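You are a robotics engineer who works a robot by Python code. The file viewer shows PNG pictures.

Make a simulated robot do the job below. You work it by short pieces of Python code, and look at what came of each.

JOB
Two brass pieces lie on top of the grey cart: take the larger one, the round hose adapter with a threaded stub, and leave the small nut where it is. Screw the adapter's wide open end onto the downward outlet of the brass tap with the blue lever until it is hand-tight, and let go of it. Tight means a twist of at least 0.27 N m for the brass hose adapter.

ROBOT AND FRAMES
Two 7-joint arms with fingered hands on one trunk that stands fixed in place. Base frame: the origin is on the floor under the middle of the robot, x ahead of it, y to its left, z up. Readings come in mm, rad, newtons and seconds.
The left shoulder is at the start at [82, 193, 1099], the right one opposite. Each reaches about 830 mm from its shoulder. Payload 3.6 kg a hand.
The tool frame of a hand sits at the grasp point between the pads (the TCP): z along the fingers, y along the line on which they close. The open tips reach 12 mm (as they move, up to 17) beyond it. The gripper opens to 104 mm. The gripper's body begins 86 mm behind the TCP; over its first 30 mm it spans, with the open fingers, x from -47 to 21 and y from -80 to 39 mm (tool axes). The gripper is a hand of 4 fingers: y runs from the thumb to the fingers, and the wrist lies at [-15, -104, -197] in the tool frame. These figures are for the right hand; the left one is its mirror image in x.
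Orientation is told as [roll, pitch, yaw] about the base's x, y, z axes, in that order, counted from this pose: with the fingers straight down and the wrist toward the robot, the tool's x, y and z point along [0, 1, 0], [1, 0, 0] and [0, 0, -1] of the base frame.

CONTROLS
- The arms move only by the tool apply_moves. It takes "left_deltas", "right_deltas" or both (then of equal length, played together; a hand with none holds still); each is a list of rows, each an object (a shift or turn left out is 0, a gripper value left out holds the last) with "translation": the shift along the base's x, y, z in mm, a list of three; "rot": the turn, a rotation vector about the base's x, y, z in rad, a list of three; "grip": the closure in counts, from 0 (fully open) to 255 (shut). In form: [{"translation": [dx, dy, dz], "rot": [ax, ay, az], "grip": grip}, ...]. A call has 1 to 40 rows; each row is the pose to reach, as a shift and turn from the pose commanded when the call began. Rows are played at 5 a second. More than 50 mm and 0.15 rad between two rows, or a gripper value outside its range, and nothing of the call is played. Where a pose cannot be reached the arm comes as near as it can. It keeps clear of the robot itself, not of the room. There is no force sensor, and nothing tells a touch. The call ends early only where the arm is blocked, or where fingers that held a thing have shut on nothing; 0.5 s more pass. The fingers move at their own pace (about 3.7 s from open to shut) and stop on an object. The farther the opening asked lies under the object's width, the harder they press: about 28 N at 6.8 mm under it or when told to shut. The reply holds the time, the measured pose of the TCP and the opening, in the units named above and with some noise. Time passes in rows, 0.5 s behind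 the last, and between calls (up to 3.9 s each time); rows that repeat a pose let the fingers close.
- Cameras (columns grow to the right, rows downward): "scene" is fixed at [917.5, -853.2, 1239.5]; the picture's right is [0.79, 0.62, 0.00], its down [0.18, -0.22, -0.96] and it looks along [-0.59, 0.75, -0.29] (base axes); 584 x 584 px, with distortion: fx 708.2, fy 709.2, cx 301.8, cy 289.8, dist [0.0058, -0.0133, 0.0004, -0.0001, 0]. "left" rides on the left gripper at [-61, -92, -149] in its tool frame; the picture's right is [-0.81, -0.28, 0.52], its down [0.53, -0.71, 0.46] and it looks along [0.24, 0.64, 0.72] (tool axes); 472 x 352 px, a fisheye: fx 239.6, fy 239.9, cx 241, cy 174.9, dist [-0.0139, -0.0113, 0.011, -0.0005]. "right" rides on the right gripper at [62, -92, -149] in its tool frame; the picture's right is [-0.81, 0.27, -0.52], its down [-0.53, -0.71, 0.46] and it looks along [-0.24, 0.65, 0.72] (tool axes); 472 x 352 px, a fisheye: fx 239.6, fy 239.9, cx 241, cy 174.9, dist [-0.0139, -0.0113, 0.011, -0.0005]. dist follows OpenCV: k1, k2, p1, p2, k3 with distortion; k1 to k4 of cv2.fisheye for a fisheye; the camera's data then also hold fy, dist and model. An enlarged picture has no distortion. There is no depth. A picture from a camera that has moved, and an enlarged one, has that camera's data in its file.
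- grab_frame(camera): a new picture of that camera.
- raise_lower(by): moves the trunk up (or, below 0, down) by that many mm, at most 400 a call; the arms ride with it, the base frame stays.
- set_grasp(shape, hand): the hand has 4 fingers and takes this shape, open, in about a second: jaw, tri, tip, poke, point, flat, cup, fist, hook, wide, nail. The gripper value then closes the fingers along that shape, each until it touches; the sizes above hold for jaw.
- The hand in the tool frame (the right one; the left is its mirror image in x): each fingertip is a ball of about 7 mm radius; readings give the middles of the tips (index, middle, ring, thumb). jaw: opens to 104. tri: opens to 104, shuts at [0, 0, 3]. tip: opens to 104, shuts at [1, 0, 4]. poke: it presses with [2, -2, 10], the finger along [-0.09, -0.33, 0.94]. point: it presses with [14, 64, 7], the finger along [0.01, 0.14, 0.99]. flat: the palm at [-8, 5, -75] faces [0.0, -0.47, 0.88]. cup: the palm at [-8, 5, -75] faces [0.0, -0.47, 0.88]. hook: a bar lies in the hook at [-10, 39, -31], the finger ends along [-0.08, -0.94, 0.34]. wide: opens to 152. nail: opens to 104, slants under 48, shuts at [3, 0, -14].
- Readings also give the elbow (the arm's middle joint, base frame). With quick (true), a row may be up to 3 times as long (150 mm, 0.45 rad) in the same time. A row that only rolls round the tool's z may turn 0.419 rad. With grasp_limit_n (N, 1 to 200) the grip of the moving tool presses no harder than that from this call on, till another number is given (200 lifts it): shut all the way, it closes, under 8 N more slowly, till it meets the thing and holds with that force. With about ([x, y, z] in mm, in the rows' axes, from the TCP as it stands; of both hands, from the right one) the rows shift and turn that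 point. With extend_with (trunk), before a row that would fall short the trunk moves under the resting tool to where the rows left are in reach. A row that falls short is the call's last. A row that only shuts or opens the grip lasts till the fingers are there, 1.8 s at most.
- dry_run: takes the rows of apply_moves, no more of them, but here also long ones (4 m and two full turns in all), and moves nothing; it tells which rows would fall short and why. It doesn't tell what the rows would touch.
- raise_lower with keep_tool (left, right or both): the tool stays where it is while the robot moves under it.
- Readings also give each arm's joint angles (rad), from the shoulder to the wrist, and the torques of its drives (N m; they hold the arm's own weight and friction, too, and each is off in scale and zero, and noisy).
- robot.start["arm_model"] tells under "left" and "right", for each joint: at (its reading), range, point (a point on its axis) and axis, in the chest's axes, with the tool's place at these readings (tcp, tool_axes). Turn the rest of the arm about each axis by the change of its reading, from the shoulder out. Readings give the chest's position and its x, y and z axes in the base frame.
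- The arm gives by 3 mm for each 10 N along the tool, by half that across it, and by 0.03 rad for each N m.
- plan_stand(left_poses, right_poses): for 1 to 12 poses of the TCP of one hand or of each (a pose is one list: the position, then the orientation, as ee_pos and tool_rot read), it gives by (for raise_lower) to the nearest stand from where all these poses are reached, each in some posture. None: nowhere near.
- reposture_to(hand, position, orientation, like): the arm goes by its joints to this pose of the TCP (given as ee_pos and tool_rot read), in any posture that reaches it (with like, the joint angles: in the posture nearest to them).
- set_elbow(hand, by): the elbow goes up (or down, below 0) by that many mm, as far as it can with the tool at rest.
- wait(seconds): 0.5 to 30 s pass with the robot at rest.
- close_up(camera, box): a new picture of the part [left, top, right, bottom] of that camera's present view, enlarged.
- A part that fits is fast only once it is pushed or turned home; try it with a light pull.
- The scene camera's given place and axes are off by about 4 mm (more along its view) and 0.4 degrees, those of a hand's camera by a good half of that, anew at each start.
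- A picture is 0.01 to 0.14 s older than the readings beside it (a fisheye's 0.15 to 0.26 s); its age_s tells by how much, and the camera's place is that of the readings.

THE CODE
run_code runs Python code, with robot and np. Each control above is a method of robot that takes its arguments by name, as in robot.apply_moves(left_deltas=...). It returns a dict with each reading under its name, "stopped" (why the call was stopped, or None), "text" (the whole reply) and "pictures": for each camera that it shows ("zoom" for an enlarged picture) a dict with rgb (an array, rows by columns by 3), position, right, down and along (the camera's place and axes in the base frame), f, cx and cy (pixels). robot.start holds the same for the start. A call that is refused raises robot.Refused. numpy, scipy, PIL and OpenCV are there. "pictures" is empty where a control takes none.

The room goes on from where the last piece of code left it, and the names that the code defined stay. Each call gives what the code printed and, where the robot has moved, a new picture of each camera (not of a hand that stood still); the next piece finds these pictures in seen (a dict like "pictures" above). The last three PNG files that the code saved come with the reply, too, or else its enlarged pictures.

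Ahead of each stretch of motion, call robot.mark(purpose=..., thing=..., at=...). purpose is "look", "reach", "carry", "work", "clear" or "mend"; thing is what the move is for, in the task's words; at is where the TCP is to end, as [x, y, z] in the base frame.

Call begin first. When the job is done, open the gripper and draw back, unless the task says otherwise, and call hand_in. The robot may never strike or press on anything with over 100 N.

Request:
begin()

```text
The code runs in /workdir/runs/start0.
time: 0.0
left_ee_pos: [494.3, 14.7, 1196.4]
left_tool_rot: [0.0, -0.001, 0.002]
left_opening: 103.7
left_shape: jaw
left_fingertips: [[-6.2, 57.8, 3.6], [11.1, 58.7, 4.2], [27.7, 60.2, -0.2], [0.1, -58.9, 2.1]]
left_joint angles: [2.525, 0.305, -1.047, 1.609, 1.314, -2.011, 1.18]
left_joint torques: [13.68, 1.14, 4.94, -1.75, -0.62, 0.21, 0.05]
left_elbow: [358.8, 263.5, 1225.1]
right_ee_pos: [384.5, -436.5, 1101.0]
right_tool_rot: [0.001, 0.001, -0.003]
right_opening: 103.7
right_shape: jaw
right_fingertips: [[6.7, 58.2, 3.2], [-11.1, 58.1, 4.2], [-28.7, 59.0, 0.0], [-0.5, -59.6, 2.5]]
right_joint angles: [1.279, 2.157, -0.417, 1.965, 2.044, -1.08, 0.131]
right_joint torques: [2.04, 11.22, 6.85, -4.78, -0.07, 0.78, 0.05]
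right_elbow: [-3.9, -459.8, 1237.7]
trunk travel left (down, up): [-330.0, 206.0]
chest position: [65.2, -0.7, 1109.9]
chest axes: [[0.8415, -0.0002, -0.5403], [0.0002, 1.0, 0.0], [0.5403, -0.0001, 0.8415]]
at 0 s; pictures: scene, right, left
```

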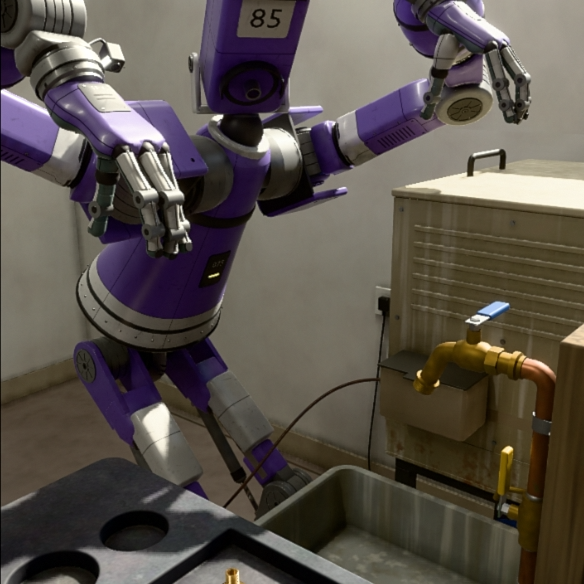

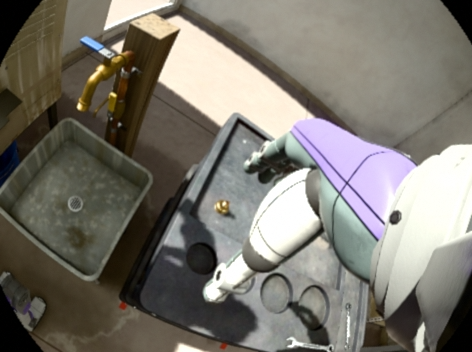

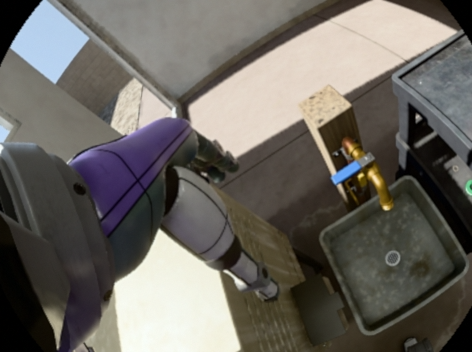

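```python
import json
s=robot.start
print(s.keys())
print(json.dumps(s['arm_model'],default=str)[:4000])
for k,p in s['pictures'].items():
    print(k,{a:b for a,b in p.items() if a!='rgb'})
z1=robot.close_up(camera='scene',box=[390,290,550,450])
z2=robot.close_up(camera='scene',box=[185,486,283,584])
z3=robot.close_up(camera='right',box=[180,170,260,250])
print(z1['text'])
print({a:b for a,b in z1['pictures']['zoom'].items() if a!='rgb'})
```

```text
dict_keys(['stopped', 'text', 'time', 'left_ee_pos', 'left_tool_rot', 'left_opening', 'left_shape', 'left_fingertips', 'left_joint angles', 'left_joint torques', 'left_elbow', 'right_ee_pos', 'right_tool_rot', 'right_opening', 'right_shape', 'right_fingertips', 'right_joint angles', 'right_joint torques', 'right_elbow', 'trunk travel left (down, up)', 'chest position', 'chest axes', 'pictures', 'arm_model'])
{"left": {"at": [2.52584, 0.30596, -1.04702, 1.60902, 1.31371, -2.0101, 1.18019], "range": [[-1.15192, 2.96706], [-0.40143, 2.56563], [-2.56563, 2.56563], [0.03491, 2.51327], [-2.86234, 2.86234], [-2.00713, 2.00713], [-3.00197, 3.00197]], "point": [[20.0, 124.6, 0.0], [20.0, 192.6, 0.0], [71.6, 220.8, 72.9], [184.3, 262.5, 257.5], [174.4, 193.3, 324.2], [119.9, 29.4, 416.6], [171.4, 29.5, 397.5]], "axis": [[0.0, -1.0, 0.0], [-0.8163, 0.0, 0.5776], [-0.5507, -0.3013, -0.7784], [0.7939, -0.4769, -0.3771], [0.2785, 0.8366, -0.4718], [-0.3209, -0.3819, -0.8667], [-0.9377, -0.0003, 0.3473]], "slides": [false, false, false, false, false, false, false], "tcp": [314.3, 14.5, 307.0], "tool_axes": [[-0.0007, 1.0, -0.0011], [0.8417, 0.0012, 0.5399], [0.5399, -0.0005, -0.8417]]}, "right": {"at": [1.27845, 2.15758, -0.41713, 1.96454, 2.04413, -1.07984, 0.13038], "range": [[-1.15192, 2.96706], [-0.40143, 2.56563], [-2.56563, 2.56563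], [0.03491, 2.51327], [-2.86234, 2.86234], [-2.00713, 2.00713], [-3.00197, 3.00197]], "point": [[20.0, -124.6, 0.0], [20.0, -192.6, 0.0], [-29.6, -270.6, 14.9], [-128.3, -459.0, 72.5], [-67.3, -473.6, 146.1], [78.6, -451.5, 274.8], [130.2, -451.6, 255.8]], "axis": [[0.0, -1.0, 0.0], [-0.2882, 0.0, -0.9576], [-0.5302, -0.8328, 0.1595], [-0.6123, 0.5062, 0.6074], [0.7451, 0.1124, 0.6575], [0.0437, -0.9918, 0.1201], [0.9382, -0.0006, -0.3461]], "slides": [false, false, false, false, false, false, false], "tcp": [273.1, -436.6, 165.5], "tool_axes": [[0.0013, 1.0, 0.002], [0.841, -0.0022, 0.541], [0.541, 0.0009, -0.841]]}}
scene {'position': array([ 917.5, -853.2, 1239.5]), 'right': array([0.7854, 0.619 , 0.    ]), 'down': array([ 0.1764, -0.2239, -0.9585]), 'along': array([-0.5933,  0.7528, -0.2851]), 'f': 708.2, 'cx': 301.8, 'cy': 289.8, 'fy': 709.2, 'dist': array([ 0.0058, -0.0133,  0.0004, -0.0001,  0.    ]), 'model': 'radial', 'age_s': 0.064}
right {'position': array([ 293. , -373.8, 1250. ]), 'right': array([ 0.2714, -0.8108,  0.5186]), 'down': array([-0.7138, -0.531 , -0.4565]), 'along': array([ 0.6455, -0.2463, -0.7229]), 'f': 239.6, 'cx': 241.0, 'cy': 174.9, 'fy': 239.9, 'dist': array([-0.0139, -0.0113,  0.011 , -0.0005]), 'model': 'fisheye', 'age_s': 0.255}
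left {'position': array([ 404.1,  -45.7, 1348. ]), 'right': array([-0.275 , -0.8105, -0.5172]), 'down': array([-0.7132,  0.5327, -0.4556]), 'along': array([ 0.6448,  0.2436, -0.7245]), 'f': 239.6, 'cx': 241.0, 'cy': 174.9, 'fy': 239.9, 'dist': array([-0.0139, -0.0113,  0.011 , -0.0005]), 'model': 'fisheye', 'age_s': 0.25}
3.65 times; it has an f, cx and cy of its own
{'position': array([ 917.5, -853.2, 1239.5]), 'right': array([0.7854, 0.619 , 0.    ]), 'down': array([ 0.1764, -0.2239, -0.9585]), 'along': array([-0.5933,  0.7528, -0.2851]), 'f': 2585.9, 'cx': -322.0, 'cy': -0.3, 'age_s': 0.064}
at 0 s; pictures: 002_zoom.png, 003_zoom.png, 004_zoom.png
```

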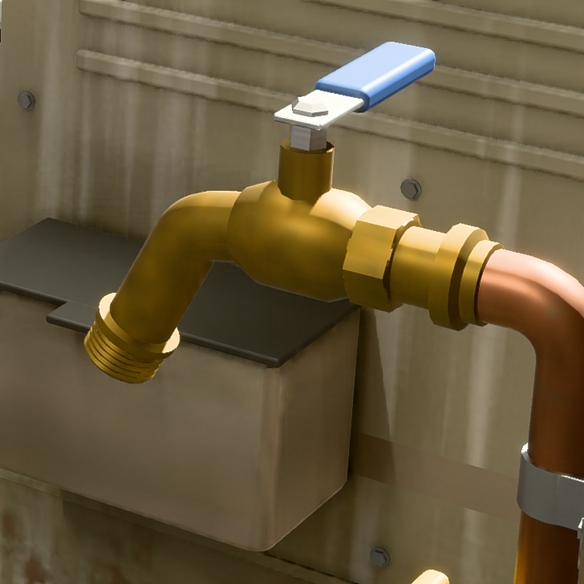

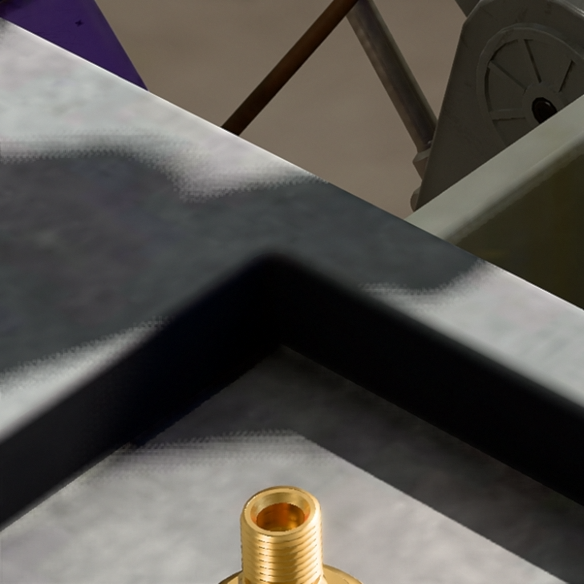

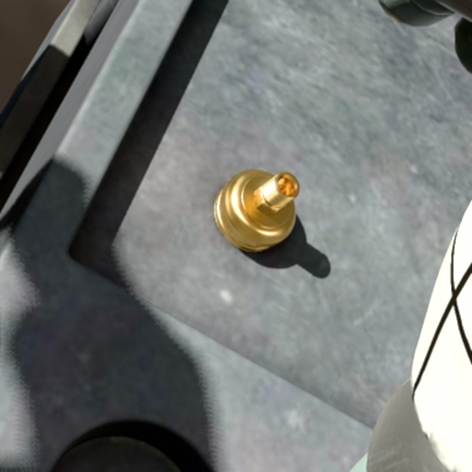

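```python
from PIL import Image
import cv2
def zoom(cam,box,name=None):
    z=robot.close_up(camera=cam,box=box)['pictures']['zoom']
    if name: Image.fromarray(z['rgb']).save(name)
    return z
zs_tap=zoom('scene',[400,325,497,422])
zr_tap=zoom('right',[60,50,139,129])
zl_tap=zoom('left',[330,140,409,219])
zs_ad=z2['pictures']['zoom']; zr_ad=z3['pictures']['zoom']; zs_tap0=z1['pictures']['zoom']
for z in (zs_tap,zr_tap,zl_tap,zr_ad): print({a:b for a,b in z.items() if a!='rgb'}, z['rgb'].shape)
```

```text
{'position': array([ 917.5, -853.2, 1239.5]), 'right': array([0.7854, 0.619 , 0.    ]), 'down': array([ 0.1764, -0.2239, -0.9585]), 'along': array([-0.5933,  0.7528, -0.2851]), 'f': 4266.4, 'cx': -591.6, 'cy': -211.3, 'age_s': 0.064} (584, 584, 3)
{'position': array([ 293. , -373.8, 1250. ]), 'right': array([ 0.2714, -0.8108,  0.5186]), 'down': array([-0.7138, -0.531 , -0.4565]), 'along': array([ 0.6455, -0.2463, -0.7229]), 'f': 734.3, 'cx': 810.7, 'cy': 591.3, 'age_s': 0.255} (472, 472, 3)
{'position': array([ 404.1,  -45.7, 1348. ]), 'right': array([-0.275 , -0.8105, -0.5172]), 'down': array([-0.7132,  0.5327, -0.4556]), 'along': array([ 0.6448,  0.2436, -0.7245]), 'f': 987.2, 'cx': -385.5, 'cy': 211.8, 'age_s': 0.25} (472, 472, 3)
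{'position': array([ 293. , -373.8, 1250. ]), 'right': array([ 0.2714, -0.8108,  0.5186]), 'down': array([-0.7138, -0.531 , -0.4565]), 'along': array([ 0.6455, -0.2463, -0.7229]), 'f': 1336.4, 'cx': 361.3, 'cy': 27.8, 'age_s': 0.255} (472, 472, 3)
at 0 s; pictures: 005_zoom.png, 006_zoom.png, 007_zoom.png
```

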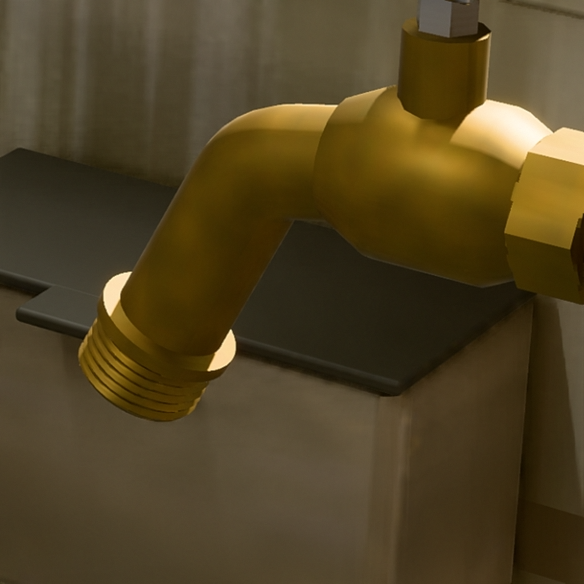

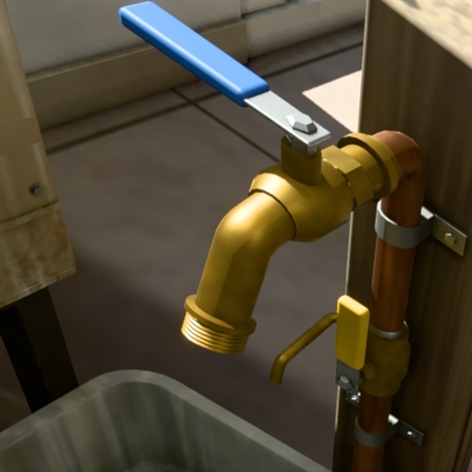

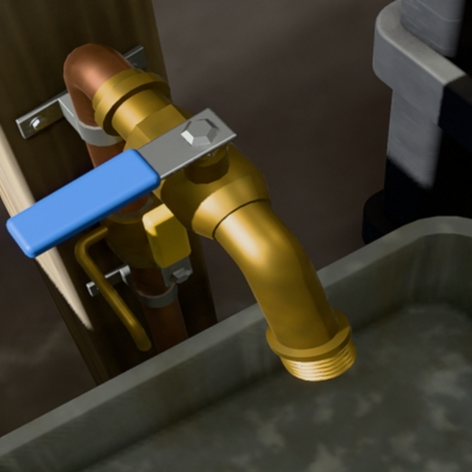

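```python
from scipy.spatial.transform import Rotation as Rot
from scipy.optimize import least_squares
np.set_printoptions(precision=3,suppress=True,linewidth=160)
def camR(c): return np.array([c['right'],c['down'],c['along']]).T
def ray(c,u,v):
    if c.get('model')=='fisheye':
        K=np.array([[c['f'],0,c['cx']],[0,c['fy'],c['cy']],[0,0,1]])
        x,y=cv2.fisheye.undistortPoints(np.array([[[u,v]]],float),K,np.array(c['dist']))[0,0]
    elif c.get('model')=='radial':
        K=np.array([[c['f'],0,c['cx']],[0,c['fy'],c['cy']],[0,0,1]])
        x,y=cv2.undistortPoints(np.array([[[u,v]]],float),K,np.array(c['dist']))[0,0]
    else: x,y=(u-c['cx'])/c['f'],(v-c['cy'])/c['f']
    d=camR(c)@np.array([x,y,1.]); return np.array(c['position'],float),d/np.linalg.norm(d)
def proj(c,P):
    P=np.atleast_2d(P); q=(P-c['position'])@camR(c)
    if c.get('model')=='fisheye':
        r=np.hypot(q[:,0],q[:,1]); th=np.arctan2(r,q[:,2]); k=c['dist']
        td=th*(1+k[0]*th**2+k[1]*th**4+k[2]*th**6+k[3]*th**8)
        return np.c_[c['cx']+c['f']*td*q[:,0]/r,c['cy']+c['fy']*td*q[:,1]/r]
    return np.c_[c['cx']+c['f']*q[:,0]/q[:,2],c['cy']+c.get('fy',c['f'])*q[:,1]/q[:,2]]
def tri(obs,show=True):
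    A=np.zeros((3,3));b=np.zeros(3)
    rs=[ray(*o) for o in obs]
    for p,d in rs:
        M=np.eye(3)-np.outer(d,d);A+=M;b+=M@p
    X=np.linalg.solve(A,b)
    if show: print(X,'res',[round(float(np.linalg.norm(np.cross(X-p,d))),2) for p,d in rs],'dist',[round(float(np.linalg.norm(X-p))) for p,d in rs])
    return X
print('bolt top');tri([(zs_tap0,310,101),(zr_tap,302,120),(zl_tap,200,128)])
print('collar');tri([(zs_tap,167,322),(zr_tap,220,312),(zl_tap,308,333)])
print('end');tri([(zs_tap,138,380),(zr_tap,213,337),(zl_tap,321,360)])
print('stub');tri([(zs_ad,281,510),(zr_ad,287,184)])
```

```text
bolt top
[ 604.994 -149.33   983.111] res [3.18, 2.07, 1.41] dist [812, 468, 429]
collar
[ 550.269 -148.561  895.316] res [3.13, 1.81, 2.01] dist [866, 493, 487]
end
[ 544.035 -148.457  881.18 ] res [3.43, 1.82, 2.99] dist [874, 500, 498]
stub
[ 565.808 -502.873  850.66 ] res [2.09, 2.09] dist [631, 501]
at 0 s; pictures: none, as the robot has not moved
```

```python
S0=s['pictures']
za=zoom('scene',[340,330,584,574])
zb=zoom('right',[0,10,230,240])
zc=zoom('right',[170,110,380,320])
```

```text
at 0 s; pictures: 008_zoom.png, 009_zoom.png, 010_zoom.png
```

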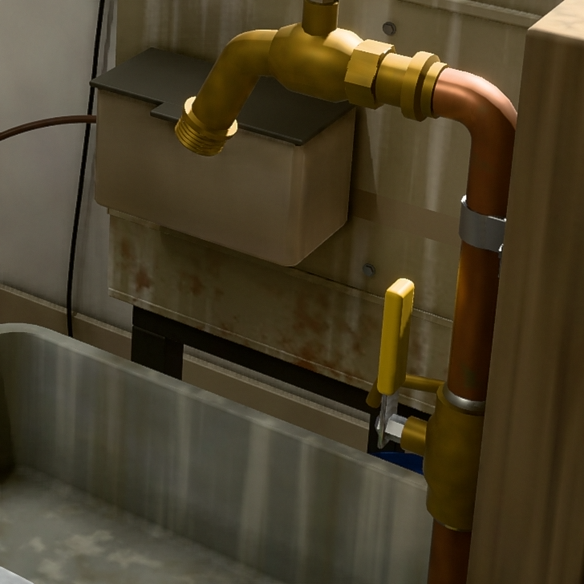

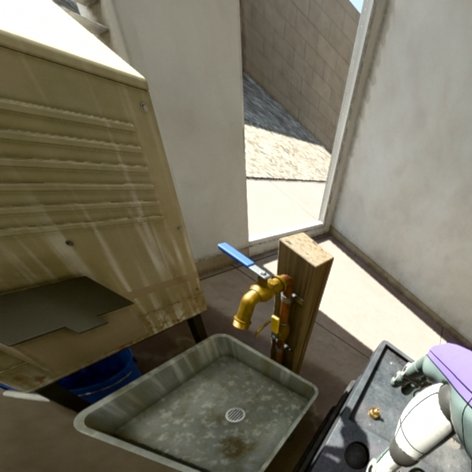

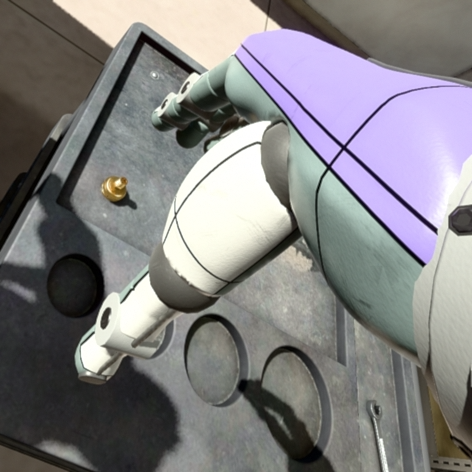

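```python
zd=zoom('left',[262,130,472,340])
ze=zoom('right',[285,200,364,279])
zf=zoom('scene',[60,130,220,290])
```

```text
at 0 s; pictures: 011_zoom.png, 012_zoom.png, 013_zoom.png
```

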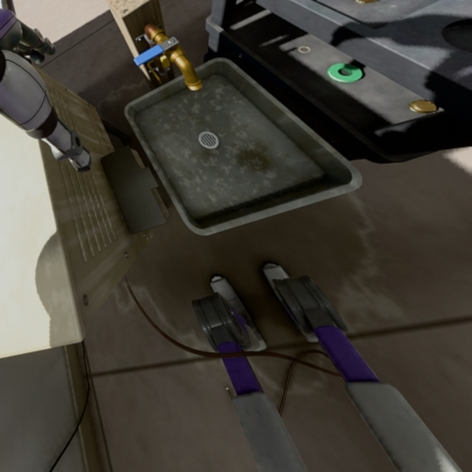

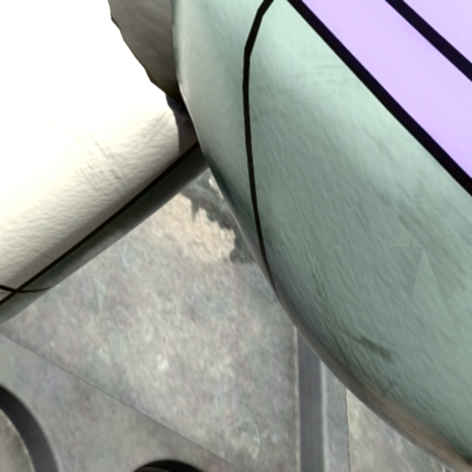

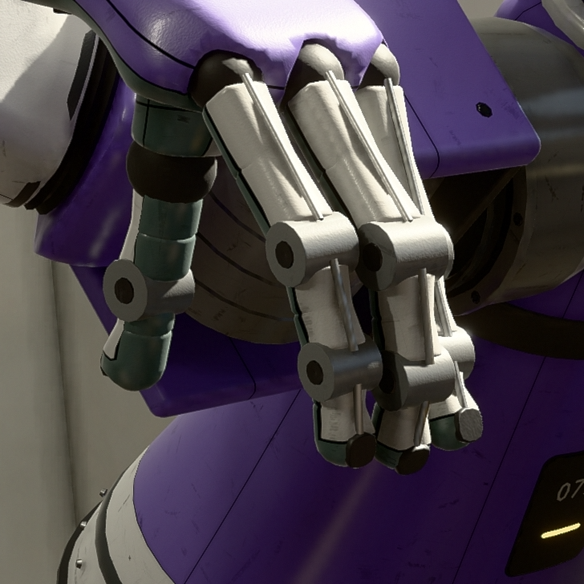

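```python
print(proj(S0['left'],[566,-503,835]))
print('tub near-left corner');tri([(S0['scene'],345,466),(zb,75,425),(zd,200,235)])
print('tub far-left');tri([(zb,220,335),(zd,125,105)])
print('tub far-right');tri([(zb,319,392),(zd,225,58)])
print('tub near-right');tri([(S0['right'],93,281),(zd,362,183)])
print('drain');tri([(zb,235,415),(zd,208,140)])
print('yellow lever top');tri([(za,402,283),(zr_tap,352,303),(zl_tap,158,212)])
print('blue lever end');tri([(zs_tap0,410,48),(zr_tap,135,8),(zl_tap,17,235)])
print('tray corner top');tri([(zs_ad,272,252),(zr_ad,70,257)])
print('tray corner bottom?');tri([(zs_ad,272,325),(zr_ad,70,257)])
print('pipe end');tri([(za,373,402),(zr_tap,275,382),(zl_tap,143,347)])
print('box corner');tri([(za,297,144),(zb,133,305),(zd,128,148)])
```

```text
[[478.366 124.531]]
tub near-left corner
[306.522  22.626 609.672] res [11.07, 4.56, 7.41] dist [1240, 753, 748]
tub far-left
[664.572  22.854 606.448] res [8.6, 8.6] dist [842, 789]
tub far-right
[ 660.278 -337.354  599.258] res [0.89, 0.89] dist [748, 843]
tub near-right
[ 303.991 -329.079  594.483] res [4.36, 4.36] dist [657, 811]
drain
[ 484.676 -150.246  487.924] res [0.57, 0.57] dist [817, 870]
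yellow lever top
[ 654.954 -148.106  837.492] res [3.65, 2.75, 1.24] dist [853, 593, 578]
blue lever end
[605.352 -74.291 981.   ] res [3.33, 2.51, 1.02] dist [878, 510, 420]
tray corner top
[ 506.431 -444.678  833.602] res [3.07, 3.07] dist [708, 473]
tray corner bottom?
[ 510.409 -447.366  823.927] res [1.74, 1.74] dist [709, 484]
pipe end
[ 632.339 -112.556  745.996] res [3.88, 3.18, 1.84] dist [935, 661, 647]
box corner
[508.72   48.869 795.639] res [4.27, 5.0, 3.49] dist [1085, 657, 570]
at 0 s; pictures: none, as the robot has not moved
```

```python
AM=s['arm_model']
R0=np.array([[0,1,0],[1,0,0],[0,0,-1.]]).T
def rpy2R(r): return Rot.from_euler('xyz',r).as_matrix()@R0
def R2rpy(R): return Rot.from_matrix(R@R0.T).as_euler('xyz')
def rv(a,t):
    a=np.array(a,float);a=a/np.linalg.norm(a);K=np.array([[0,-a[2],a[1]],[a[2],0,-a[0]],[-a[1],a[0],0]])
    return np.eye(3)+np.sin(t)*K+(1-np.cos(t))*K@K
def chest_of(r): return np.array(r['chest position']),np.array(r['chest axes']).T
def fk(hand,q,ch,full=False):
    m=AM[hand];R=np.eye(3);t=np.zeros(3);pts=[];axs=[]
    for i in range(7):
        p=np.array(m['point'][i]);a=np.array(m['axis'][i])
        pts.append(R@p+t);axs.append(R@a)
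        Ri=rv(a,q[i]-m['at'][i]);ti=p-Ri@p
        t=R@ti+t;R=R@Ri
    P=ch[0]+ch[1]@(R@np.array(m['tcp'])+t);RT=ch[1]@R@np.array(m['tool_axes']).T
    if full: return P,RT,np.array(pts)@ch[1].T+ch[0],np.array(axs)@ch[1].T
    return P,RT
def ik(hand,P,R,ch,q0,marg=0.03,w=0.5):
    rg=np.array(AM[hand]['range']);lo=rg[:,0]+marg;hi=rg[:,1]-marg
    q0=np.clip(q0,lo+1e-4,hi-1e-4)
    def f(q):
        p,r=fk(hand,q,ch);return np.r_[p-P,300*Rot.from_matrix(r@R.T).as_rotvec(),w*(q-q0)]
    def J(q):
        p,r,pts,axs=fk(hand,q,ch,True)
        return np.r_[np.cross(axs,p-pts).T,300*axs.T,w*np.eye(7)]
    so=least_squares(f,q0,jac=J,bounds=(lo,hi),max_nfev=60)
    return so.x,np.linalg.norm(so.fun[:6])
ch0=chest_of(s)
print(fk('right',s['right_joint angles'],ch0,True)[:3])
th=np.radians(25);AX=np.array([np.sin(th),0,np.cos(th)]);E=np.array([544,-148.5,881.])
def Rup(phi,ax=None):
    ax=AX if ax is None else ax
    y=np.array([1.,0,0]);y=y-ax*(y@ax);y/=np.linalg.norm(y)
    return rv(ax,phi)@np.c_[np.cross(y,ax),y,ax]
rng=np.random.default_rng(0)
rg=np.array(AM['right']['range'])
for dz in (0,-100,-200,-300):
    ch=(ch0[0]+[0,0,dz],ch0[1]);out=[]
    for ph in range(-180,180,30):
        best=min((ik('right',E-AX*15,Rup(np.radians(ph)),ch,rng.uniform(rg[:,0],rg[:,1]),w=0.05) for _ in range(6)),key=lambda a:a[1])
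        out.append((ph,round(best[1])))
    print(dz,out)
for pt in [(120,300),(236,113),(300,352),(180,333)]:
    p,d=ray(S0['right'],*pt);print(pt,p+d*(833-p[2])/d[2])
```

```text
(array([ 384.388, -437.113, 1101.611]), array([[ 0.002,  1.   ,  0.001],
       [ 1.   , -0.002,  0.001],
       [ 0.002,  0.001, -1.   ]]), array([[  82.005, -125.304, 1099.094],
       [  81.991, -193.304, 1099.094],
       [  48.296, -271.326, 1138.378],
       [  -3.662, -459.774, 1240.068],
       [  87.432, -474.328, 1269.078],
       [ 279.717, -452.122, 1298.638],
       [ 312.885, -452.197, 1254.78 ]]))
0 [(-180, 73), (-150, 64), (-120, 29), (-90, 0), (-60, 0), (-30, 0), (0, 0), (30, 0), (60, 0), (90, 0), (120, 0), (150, 46)]
-100 [(-180, 12), (-150, 5), (-120, 0), (-90, 0), (-60, 0), (-30, 0), (0, 0), (30, 0), (60, 0), (90, 0), (120, 0), (150, 0)]
-200 [(-180, 0), (-150, 0), (-120, 0), (-90, 0), (-60, 0), (-30, 0), (0, 0), (30, 0), (60, 0), (90, 0), (120, 0), (150, 0)]
-300 [(-180, 0), (-150, 0), (-120, 0), (-90, 0), (-60, 0), (-30, 0), (0, 0), (30, 0), (60, 0), (90, 0), (120, 0), (150, 0)]
(120, 300) [ 297.479 -399.283  833.   ]
(236, 113) [ 856.123 -434.086  833.   ]
(300, 352) [ 315.309 -797.393  833.   ]
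(180, 333) [ 288.229 -514.261  833.   ]
at 0 s; pictures: none, as the robot has not moved
```

```python
def allsol(P,R,ch,n=40,hand='right'):
    rg=np.array(AM[hand]['range']);S=[]
    for _ in range(n):
        q,e=ik(hand,P,R,ch,rng.uniform(rg[:,0],rg[:,1]),w=0.02)
        if e<1: S.append(q)
    return S
def margin(q,hand='right'):
    rg=np.array(AM[hand]['range']);return np.minimum(q-rg[:,0],rg[:,1]-q).min()
for dz in (0,-100):
  ch=(ch0[0]+[0,0,dz],ch0[1])
  for ph in (-90,-60,-30,0,30,60,90,120):
    S=allsol(E-AX*15,Rup(np.radians(ph)),ch,n=24)
    S.sort(key=lambda q:-margin(q))
    seenb=set()
    for q in S:
        key=(q[5]>0)
        if key in seenb: continue
        seenb.add(key)
        pts=fk('right',q,ch,True)[2]
        print(dz,ph,q.round(2),round(margin(q),2),'elb',pts[3].round(),'wr',pts[5].round())
```

```text
0 -90 [ 1.   -0.21 -0.2   0.65 -2.49 -1.77 -1.78] 0.2 elb [ 235. -124.  834.] wr [468. -44. 682.]
0 -90 [ 1.03 -0.13 -0.46  0.65  0.9   1.83  1.3 ] 0.17 elb [ 242. -141.  834.] wr [468. -44. 682.]
0 -60 [ 0.88  0.11 -0.76  1.13  1.2   1.56  1.44] 0.45 elb [ 197. -206.  808.] wr [419. -51. 705.]
0 -60 [ 0.73 -0.19 -0.21  1.14 -2.52 -1.28 -1.48] 0.21 elb [ 157. -129.  802.] wr [419. -51. 705.]
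0 -30 [ 0.87  0.36 -0.99  1.43 -1.72 -1.38 -1.42] 0.63 elb [ 187. -279.  817.] wr [379. -83. 724.]
0 -30 [ 0.68  0.17 -0.61  1.43  1.09  1.11  1.81] 0.57 elb [ 140. -230.  793.] wr [379. -83. 724.]
0 0 [ 0.71  0.44 -0.79  1.58 -1.94 -0.98 -0.9 ] 0.84 elb [ 144. -308.  814.] wr [ 360. -134.  733.]
0 0 [ 0.85  0.54 -1.02  1.58  1.37  1.13  2.19] 0.81 elb [ 173. -331.  833.] wr [ 360. -133.  733.]
0 30 [ 1.16  0.74 -1.47  1.57 -1.76 -1.23 -0.36] 0.78 elb [ 224. -381.  892.] wr [ 366. -188.  730.]
0 30 [ 0.48  0.07 -0.09  1.57 -0.31  0.67 -2.47] 0.47 elb [  83. -212.  786.] wr [ 366. -188.  730.]
0 60 [ 0.67  0.43 -0.47  1.4   0.09  0.96 -2.24] 0.76 elb [ 135. -313.  814.] wr [ 395. -231.  716.]
0 60 [ 1.25  0.75 -1.56  1.4  -2.07 -1.3   0.33] 0.7 elb [ 238. -384.  905.] wr [ 395. -231.  716.]
0 90 [ 0.8   0.29 -0.3   1.09 -0.24  1.41 -1.6 ] 0.6 elb [ 177. -275.  812.] wr [ 441. -253.  695.]
0 90 [ 0.8  -0.05  0.32  1.09  2.28 -1.61  1.86] 0.35 elb [ 180. -186.  801.] wr [ 441. -253.  695.]
0 120 [ 1.12  0.25 -0.63  0.56  0.02  1.94 -1.3 ] 0.06 elb [ 261. -255.  849.] wr [ 490. -246.  672.]
0 120 [ 1.07  0.15 -0.2   0.56  2.8  -1.96  1.97] 0.05 elb [ 255. -234.  841.] wr [ 490. -246.  672.]
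-100 -90 [ 0.94  0.02 -0.57  1.25 -2.17 -1.59 -2.23] 0.41 elb [ 216. -183.  716.] wr [468. -44. 682.]
-100 -90 [ 1.07  0.17 -0.87  1.25  1.24  1.78  0.82] 0.22 elb [ 246. -223.  734.] wr [468. -44. 682.]
-100 -60 [ 0.83  0.14 -0.65  1.55 -1.94 -1.33 -2.  ] 0.54 elb [ 183. -219.  704.] wr [419. -51. 705.]
-100 -60 [ 0.74 -0.   -0.46  1.55  1.    1.17  1.23] 0.4 elb [ 160. -179.  696.] wr [419. -51. 705.]
-100 -30 [ 0.95  0.47 -0.99  1.8   1.61  1.35  1.41] 0.66 elb [ 205. -314.  737.] wr [379. -83. 724.]
-100 -30 [ 0.97  0.49 -1.02  1.8  -1.51 -1.37 -1.73] 0.64 elb [ 209. -317.  740.] wr [379. -83. 724.]
-100 0 [ 0.55  0.26 -0.42  1.93  1.22  0.53  1.98] 0.58 elb [ 104. -263.  694.] wr [ 360. -133.  733.]
-100 0 [ 0.54  0.23 -0.39  1.93 -1.97 -0.49 -1.13] 0.58 elb [  99. -254.  692.] wr [ 360. -134.  733.]
-100 30 [ 0.72  0.67 -0.69  1.93 -1.94 -0.63 -0.46] 0.59 elb [ 143. -372.  749.] wr [ 366. -188.  730.]
-100 30 [ 1.28  0.89 -1.44  1.93  1.58  1.11  2.57] 0.43 elb [ 226. -418.  836.] wr [ 366. -188.  730.]
-100 60 [ 0.64  0.52 -0.38  1.78  0.14  0.64 -2.2 ] 0.73 elb [ 127. -340.  726.] wr [ 395. -231.  716.]
-100 60 [ 1.51  0.93 -1.71  1.78 -1.86 -1.19  0.17] 0.73 elb [ 249. -426.  872.] wr [ 395. -231.  716.]
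-100 90 [ 0.78  0.51 -0.42  1.53 -0.    1.06 -1.63] 0.91 elb [ 165. -334.  732.] wr [ 441. -253.  695.]
-100 90 [ 1.38  0.85 -1.49  1.53 -2.28 -1.33  0.91] 0.58 elb [ 248. -409.  845.] wr [ 441. -253.  695.]
-100 120 [ 0.94  0.39 -0.44  1.22 -0.01  1.5  -1.18] 0.51 elb [ 213. -301.  736.] wr [ 490. -246.  672.]
-100 120 [ 1.21  0.64 -1.1   1.22 -2.63 -1.59  1.6 ] 0.23 elb [ 252. -358.  794.] wr [ 490. -246.  672.]
at 0 s; pictures: none, as the robot has not moved
```

```python
A0=np.array([565.8,-502.9,828.])
q=np.array(s['right_joint angles'])
for yaw in (-90,-60,-30,0,30,60):
    qq=q.copy()
    for t in np.linspace(0,1,8):
        qq,e=ik('right',np.array(s['right_ee_pos'])*(1-t)+A0*t,rpy2R([0,0,np.radians(yaw)*t]),ch0,qq)
    pts=fk('right',qq,ch0,True)[2]
    print(yaw,qq.round(2),round(e,1),round(margin(qq),2),pts[3].round(),pts[5].round())
def crop(z,box,k,name,pts=None,lines=None,gamma=1.0):
    im=z['rgb'][box[1]:box[3],box[0]:box[2]]
    if gamma!=1: im=(255*(im/255.)**gamma).astype(np.uint8)
    im=cv2.resize(np.ascontiguousarray(im),None,fx=k,fy=k,interpolation=cv2.INTER_CUBIC)
    T=lambda p:(np.atleast_2d(p)-box[:2]+0.5)*k-0.5
    if pts is not None:
        for p in T(pts): cv2.circle(im,(int(round(p[0])),int(round(p[1]))),2,(255,0,0),-1)
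    for L in (lines or []):
        cv2.polylines(im,[np.round(T(L)*16).astype(np.int32)],False,(0,255,255),1,cv2.LINE_AA,4)
    if name: Image.fromarray(im).save(name)
    return im
crop(zr_ad,[200,155,340,295],6,'a.png');
crop(zs_ad,[200,470,380,584],5,'b.png');
```

```text
-90 [-0.51  2.46  0.27  1.28  1.64 -1.05  2.04] 0.0 0.11 [ 314. -384. 1190.] [ 551. -398. 1025.]
-60 [-0.38  2.29  0.24  1.49  1.31 -0.8   1.78] 0.0 0.28 [ 269. -424. 1199.] [ 501. -420. 1025.]
-30 [-0.29  2.11  0.23  1.51  1.27 -0.51  1.21] 0.0 0.45 [ 227. -457. 1185.] [ 468. -464. 1025.]
0 [ 1.17  1.19 -0.46  1.35  1.26 -1.02 -0.05] 0.0 0.99 [ 175. -479. 1009.] [ 461. -518. 1025.]
30 [ 1.39  1.09 -0.54  1.01  1.6  -1.22 -0.86] 0.0 0.78 [ 213. -464. 1010.] [ 483. -568. 1025.]
60 [ 1.88  0.79 -0.65  0.19  1.46 -1.61 -1.72] 3.8 0.16 [ 311. -404. 1061.] [ 523. -598. 1026.]
at 0 s; pictures: a.png, b.png
```

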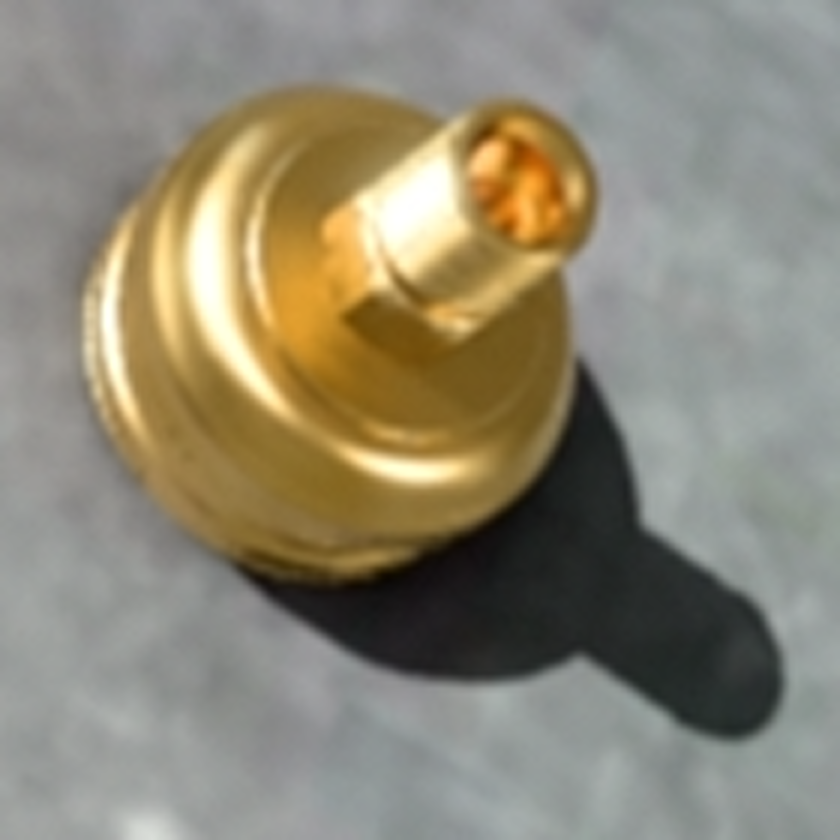

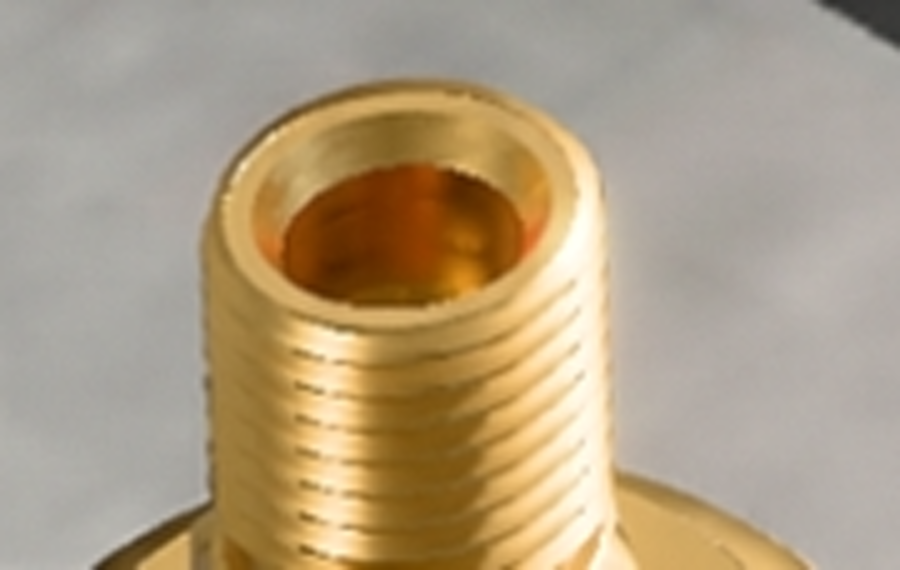

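```python
cmd={'right':[np.array(s['right_ee_pos'],float),R0.copy()],'left':[np.array(s['left_ee_pos'],float),R0.copy()]}
LOG=[]
def rows_of(poses,hand='right'):
    P0,Rc=cmd[hand];rows=[]
    for p in poses:
        r={'translation':[float(x) for x in p[0]-P0],'rot':[float(x) for x in Rot.from_matrix(p[1]@Rc.T).as_rotvec()]}
        if len(p)>2 and p[2] is not None: r['grip']=int(round(p[2]))
        rows.append(r)
    return rows
def brief(r,hand='right'):
    print('t',r['time'],'stop',r['stopped'],'pos',r[hand+'_ee_pos'],'rot',r[hand+'_tool_rot'],'open',r[hand+'_opening'])
    print('  q',r[hand+'_joint angles'],'tau',r[hand+'_joint torques'],'elb',r[hand+'_elbow'],'chest',r['chest position'])
    print('  tips',r[hand+'_fingertips'])
    Rm=rpy2R(r[hand+'_tool_rot'])
    print('  err(tool)',cmd[hand][1].T@(np.array(r[hand+'_ee_pos'])-cmd[hand][0]),Rot.from_matrix(cmd[hand][1].T@Rm).as_rotvec())
def go(poses,hand='right',quiet=False,**kw):
    r=robot.apply_moves(**{hand+'_deltas':rows_of(poses,hand)},**kw)
    if r['stopped'] is None: cmd[hand]=[np.array(poses[-1][0],float),poses[-1][1].copy()]
    else: print(r['text'])
    LOG.append((r,cmd[hand][0].copy(),cmd[hand][1].copy()))
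    if not quiet: brief(r,hand)
    return r
def smooth(n): 
    t=np.arange(1,n+1)/n; return t*t*(3-2*t)
def line(P1,R1,n,g0=None,g1=None,hand='right',start=None):
    P0,Rc=start or cmd[hand];w=Rot.from_matrix(R1@Rc.T).as_rotvec()
    return [(P0+(np.array(P1)-P0)*t,Rot.from_rotvec(w*t).as_matrix()@Rc,None if g1 is None else g0+(g1-g0)*t) for t in smooth(n)]
robot.mark(purpose='reach',thing='brass hose adapter',at=[566,-501,832])
r=robot.set_grasp(shape='tri',hand='right');brief(r)
r=go(line([560,-498,905],R0,12,0,100))
print(r['text'])
```

```text
t 0.9 stop None pos [384.6, -436.4, 1101.0] rot [0.001, -0.001, -0.003] open 102.1
  q [1.279, 2.157, -0.417, 1.965, 2.044, -1.08, 0.131] tau [2.03, 11.51, 6.87, -4.72, -0.03, 0.73, 0.04] elb [-3.9, -459.8, 1237.7] chest [65.2, -0.7, 1109.9]
  tips [[9.7, 58.3, 3.6], [-9.1, 58.7, 3.7], [-24.7, -8.2, -49.3], [-0.5, -59.6, 2.5]]
  err(tool) [0.1 0.1 0. ] [-0.001  0.001  0.003]
t 3.8 stop None pos [560.2, -500.6, 905.4] rot [-0.001, 0.001, -0.003] open 64.8
  q [-0.091, 1.939, 0.33, 1.421, 1.95, -0.625, -0.037] tau [8.88, 12.97, 7.12, -3.14, -0.06, 0.85, 0.1] elb [176.8, -478.8, 1175.7] chest [63.8, 0.4, 1110.1]
  tips [[8.0, 42.4, 3.9], [-9.4, 37.3, 4.0], [-25.4, -7.4, -54.8], [0.3, -38.6, 3.1]]
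  err(tool) [-2.6  0.2 -0.4] [ 0.001 -0.001  0.003]
time: 3.8
left_ee_pos: [494.3, 14.7, 1196.5]
left_tool_rot: [0.0, -0.001, 0.002]
left_opening: 103.7
left_shape: jaw
left_fingertips: [[-6.2, 57.8, 3.6], [11.1, 58.7, 4.2], [27.7, 60.2, -0.2], [0.1, -58.9, 2.1]]
left_joint angles: [2.524, 0.307, -1.047, 1.611, 1.312, -2.009, 1.182]
left_joint torques: [13.6, 1.13, 4.84, -1.58, -0.61, 0.2, 0.05]
left_elbow: [358.0, 262.2, 1228.4]
right_ee_pos: [560.2, -500.6, 905.4]
right_tool_rot: [-0.001, 0.001, -0.003]
right_opening: 64.8
right_shape: tri
right_fingertips: [[8.0, 42.4, 3.9], [-9.4, 37.3, 4.0], [-25.4, -7.4, -54.8], [0.3, -38.6, 3.1]]
right_joint angles: [-0.091, 1.939, 0.33, 1.421, 1.95, -0.625, -0.037]
right_joint torques: [8.88, 12.97, 7.12, -3.14, -0.06, 0.85, 0.1]
right_elbow: [176.8, -478.8, 1175.7]
right joints allow a turn about the tool's z of: [2.443, -1.047]
trunk travel left (down, up): [-330.0, 206.0]
chest position: [63.8, 0.4, 1110.1]
chest axes: [[0.8419, 0.0, -0.5396], [0.0, 1.0, 0.0], [0.5396, 0.0, 0.8419]]
at 4 s; pictures: scene, right
```

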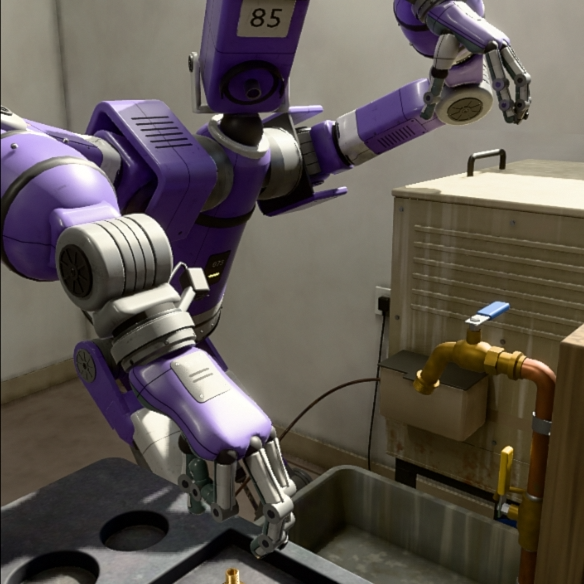

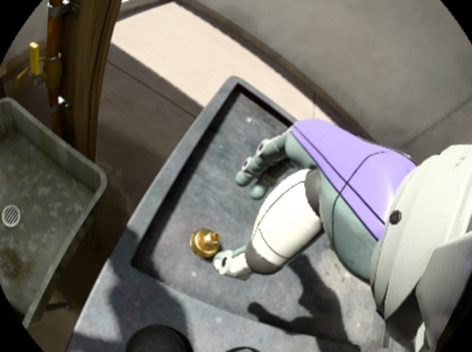

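```python
print(fk('right',r['right_joint angles'],chest_of(r))[0])
r1=r
P1=robot.grab_frame(camera='right');print(P1.keys());P1=P1['pictures']['right']
zr_ad1=zoom('right',[166,203,245,282])
print({a:b for a,b in zr_ad1.items() if a!='rgb'})
zs_h1=zoom('scene',[160,424,320,584])
zr_w1=zoom('right',[200,60,440,300])
```

```text
[ 558.492 -499.282  905.257]
dict_keys(['stopped', 'text', 'taken', 'pictures'])
{'position': array([ 468.3, -436.4, 1054.9]), 'right': array([ 0.274, -0.811,  0.517]), 'down': array([-0.713, -0.532, -0.456]), 'along': array([ 0.645, -0.244, -0.724]), 'f': 1235.8, 'cx': 441.1, 'cy': -145.7, 'age_s': 0.254}
at 4 s; pictures: 018_zoom.png, 019_zoom.png, 020_zoom.png
```

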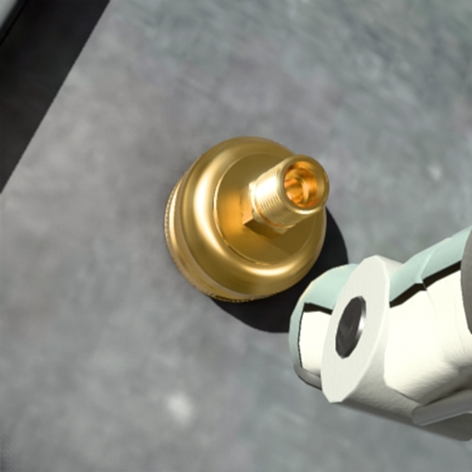

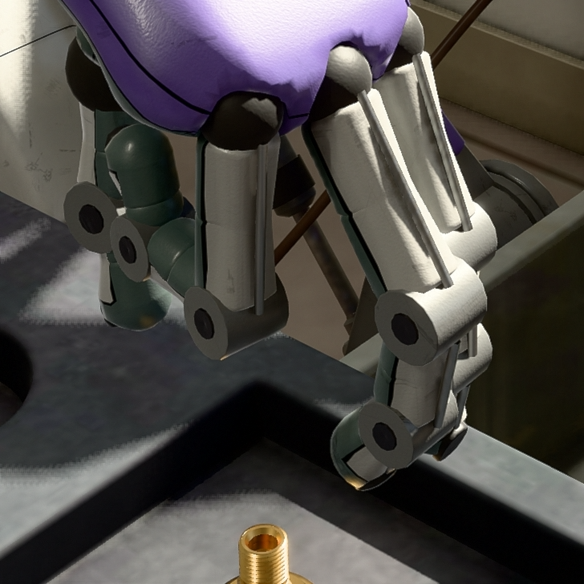

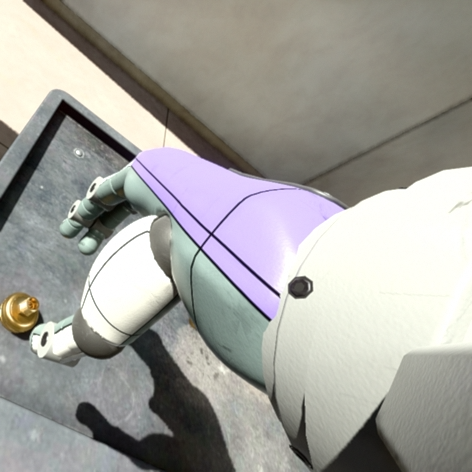

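```python
print(seen['right']['position'],P1['position'],[robot.grab_frame(camera='right')['pictures']['right']['position'] for _ in range(3)])
crop(zr_ad1,[150,120,350,320],5,'a.png');
X=tri([(zr_ad,286.6,184.7),(zr_ad1,304,183)])
X=tri([(zr_ad,286.6,184.7),(zr_ad1,304,183),(zs_ad,280.3,511)])
X=tri([(zr_ad1,304,183),(zs_ad,280.3,511)])
print('white spot');tri([(zr_ad,225.5,295),(zr_ad1,179,407)])
```

```text
[ 468.3 -436.4 1054.9] [ 468.3 -436.4 1054.9] [array([ 468.3, -436.4, 1054.9]), array([ 468.3, -436.4, 1054.9]), array([ 468.3, -436.4, 1054.9])]
[ 566.158 -504.936  847.255] res [0.5, 0.5] dist [504, 240]
[ 565.278 -503.034  850.327] res [1.78, 0.72, 2.47] dist [501, 236, 631]
[ 565.693 -502.23   850.436] res [1.58, 1.58] dist [236, 631]
white spot
[ 529.335 -507.55   818.761] res [0.58, 0.58] dist [510, 254]
at 4 s; pictures: a.png
```

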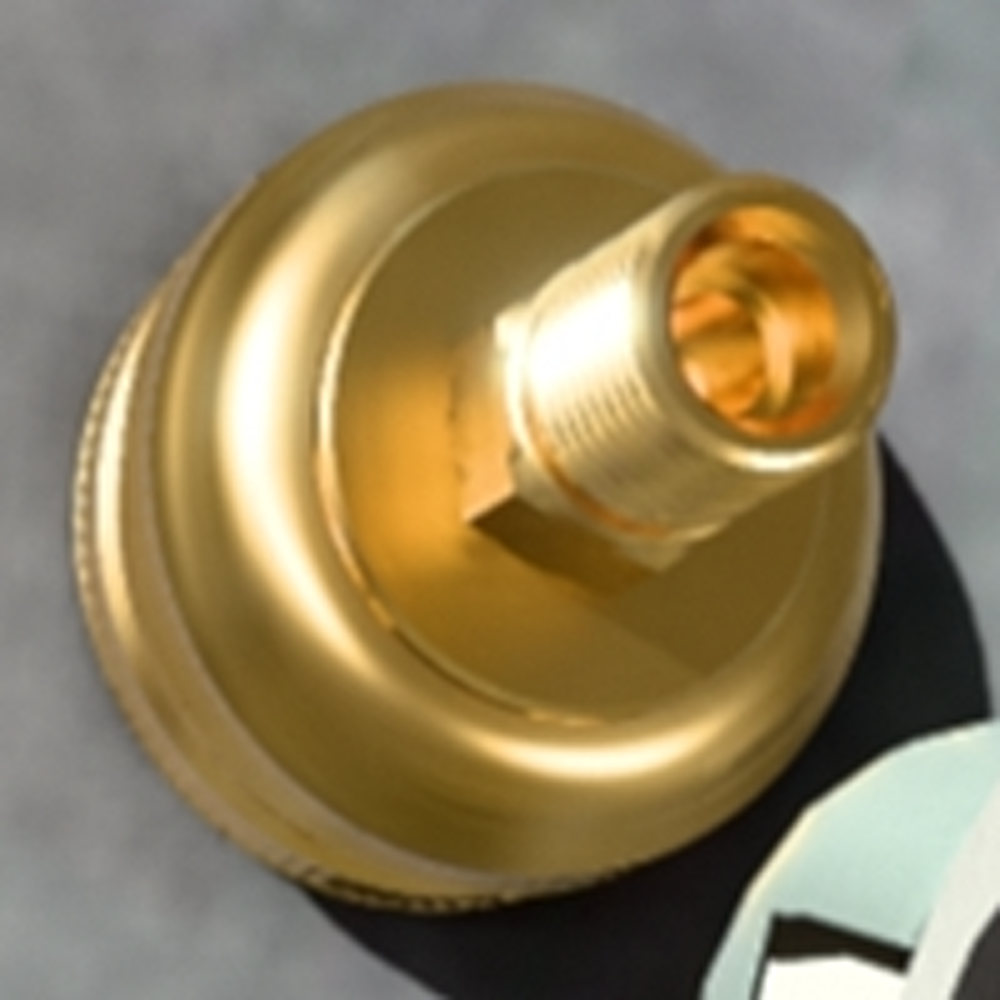

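```python
def circ(C,ax,r,n=90):
    ax=np.array(ax,float);ax/=np.linalg.norm(ax);u=np.cross(ax,[0,1,0.01]);u/=np.linalg.norm(u);v=np.cross(ax,u)
    t=np.linspace(0,2*np.pi,n+1);return np.array(C)+r*(np.outer(np.cos(t),u)+np.outer(np.sin(t),v))
def uncrop(pts,box,k): return (np.array(pts,float)+0.5)/k-0.5+box[:2]
def ringres(z,pts,C,ax,r):
    out=[]
    for u,v in pts:
        p,d=ray(z,u,v);X=p+d*((C-p)@ax)/(d@ax);out.append(np.linalg.norm(X-C)-r)
    return np.array(out)
bx=[150,120,350,320];Z=np.array([0,0,1.])
rings={'stubtop':[(760,174),(840,205),(893,300),(895,360),(872,420),(780,472),(700,445),(650,370),(650,290),(690,210)],
 'disc':[(560,165),(460,183),(380,250),(335,340),(325,440),(345,550),(400,635),(480,695),(570,722),(700,700),(790,610),(825,510)],
 'bottom':[(72,510),(85,420),(80,610),(125,720),(200,812),(290,880),(380,910),(470,912)]}
for ztop in (849,):
    pts=uncrop(rings['stubtop'],bx,5)
    so=least_squares(lambda x:ringres(zr_ad1,pts,np.array([x[0],x[1],ztop]),Z,x[2]),[565,-503,5]);print('stub',so.x,so.fun.std());cx,cy=so.x[:2]
    for k in ('disc','bottom'):
        pts=uncrop(rings[k],bx,5)
        so=least_squares(lambda x:ringres(zr_ad1,pts,np.array([cx,cy,x[0]]),Z,x[1]),[830,12]);print(k,so.x,so.fun.std())
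def sph(z,C,r):
    d=C-z['position'];return proj(z,circ(C,d,r))
def tipsW(r,hand='right'): return np.array(r[hand+'_fingertips'])@rpy2R(r[hand+'_tool_rot']).T+r[hand+'_ee_pos']
zr_t1=zoom('right',[180,160,310,290])
T=tipsW(r1)
crop(zr_t1,[0,0,472,472],2,'a.png',lines=[sph(zr_t1,t,7) for t in T]);
crop(zs_h1,[60,200,520,584],2,'b.png',lines=[sph(zs_h1,t,7) for t in T],gamma=0.6);
crop(zf,[60,200,520,584],2,'c.png',lines=[sph(zf,t,7) for t in tipsW(s)],gamma=0.6);
```

```text
stub [ 565.041 -503.922    5.293] 0.19022695900979686
disc [832.041  10.757] 0.07996194776377905
bottom [817.002  14.946] 0.10576578089301046
at 4 s; pictures: a.png, b.png, c.png
```

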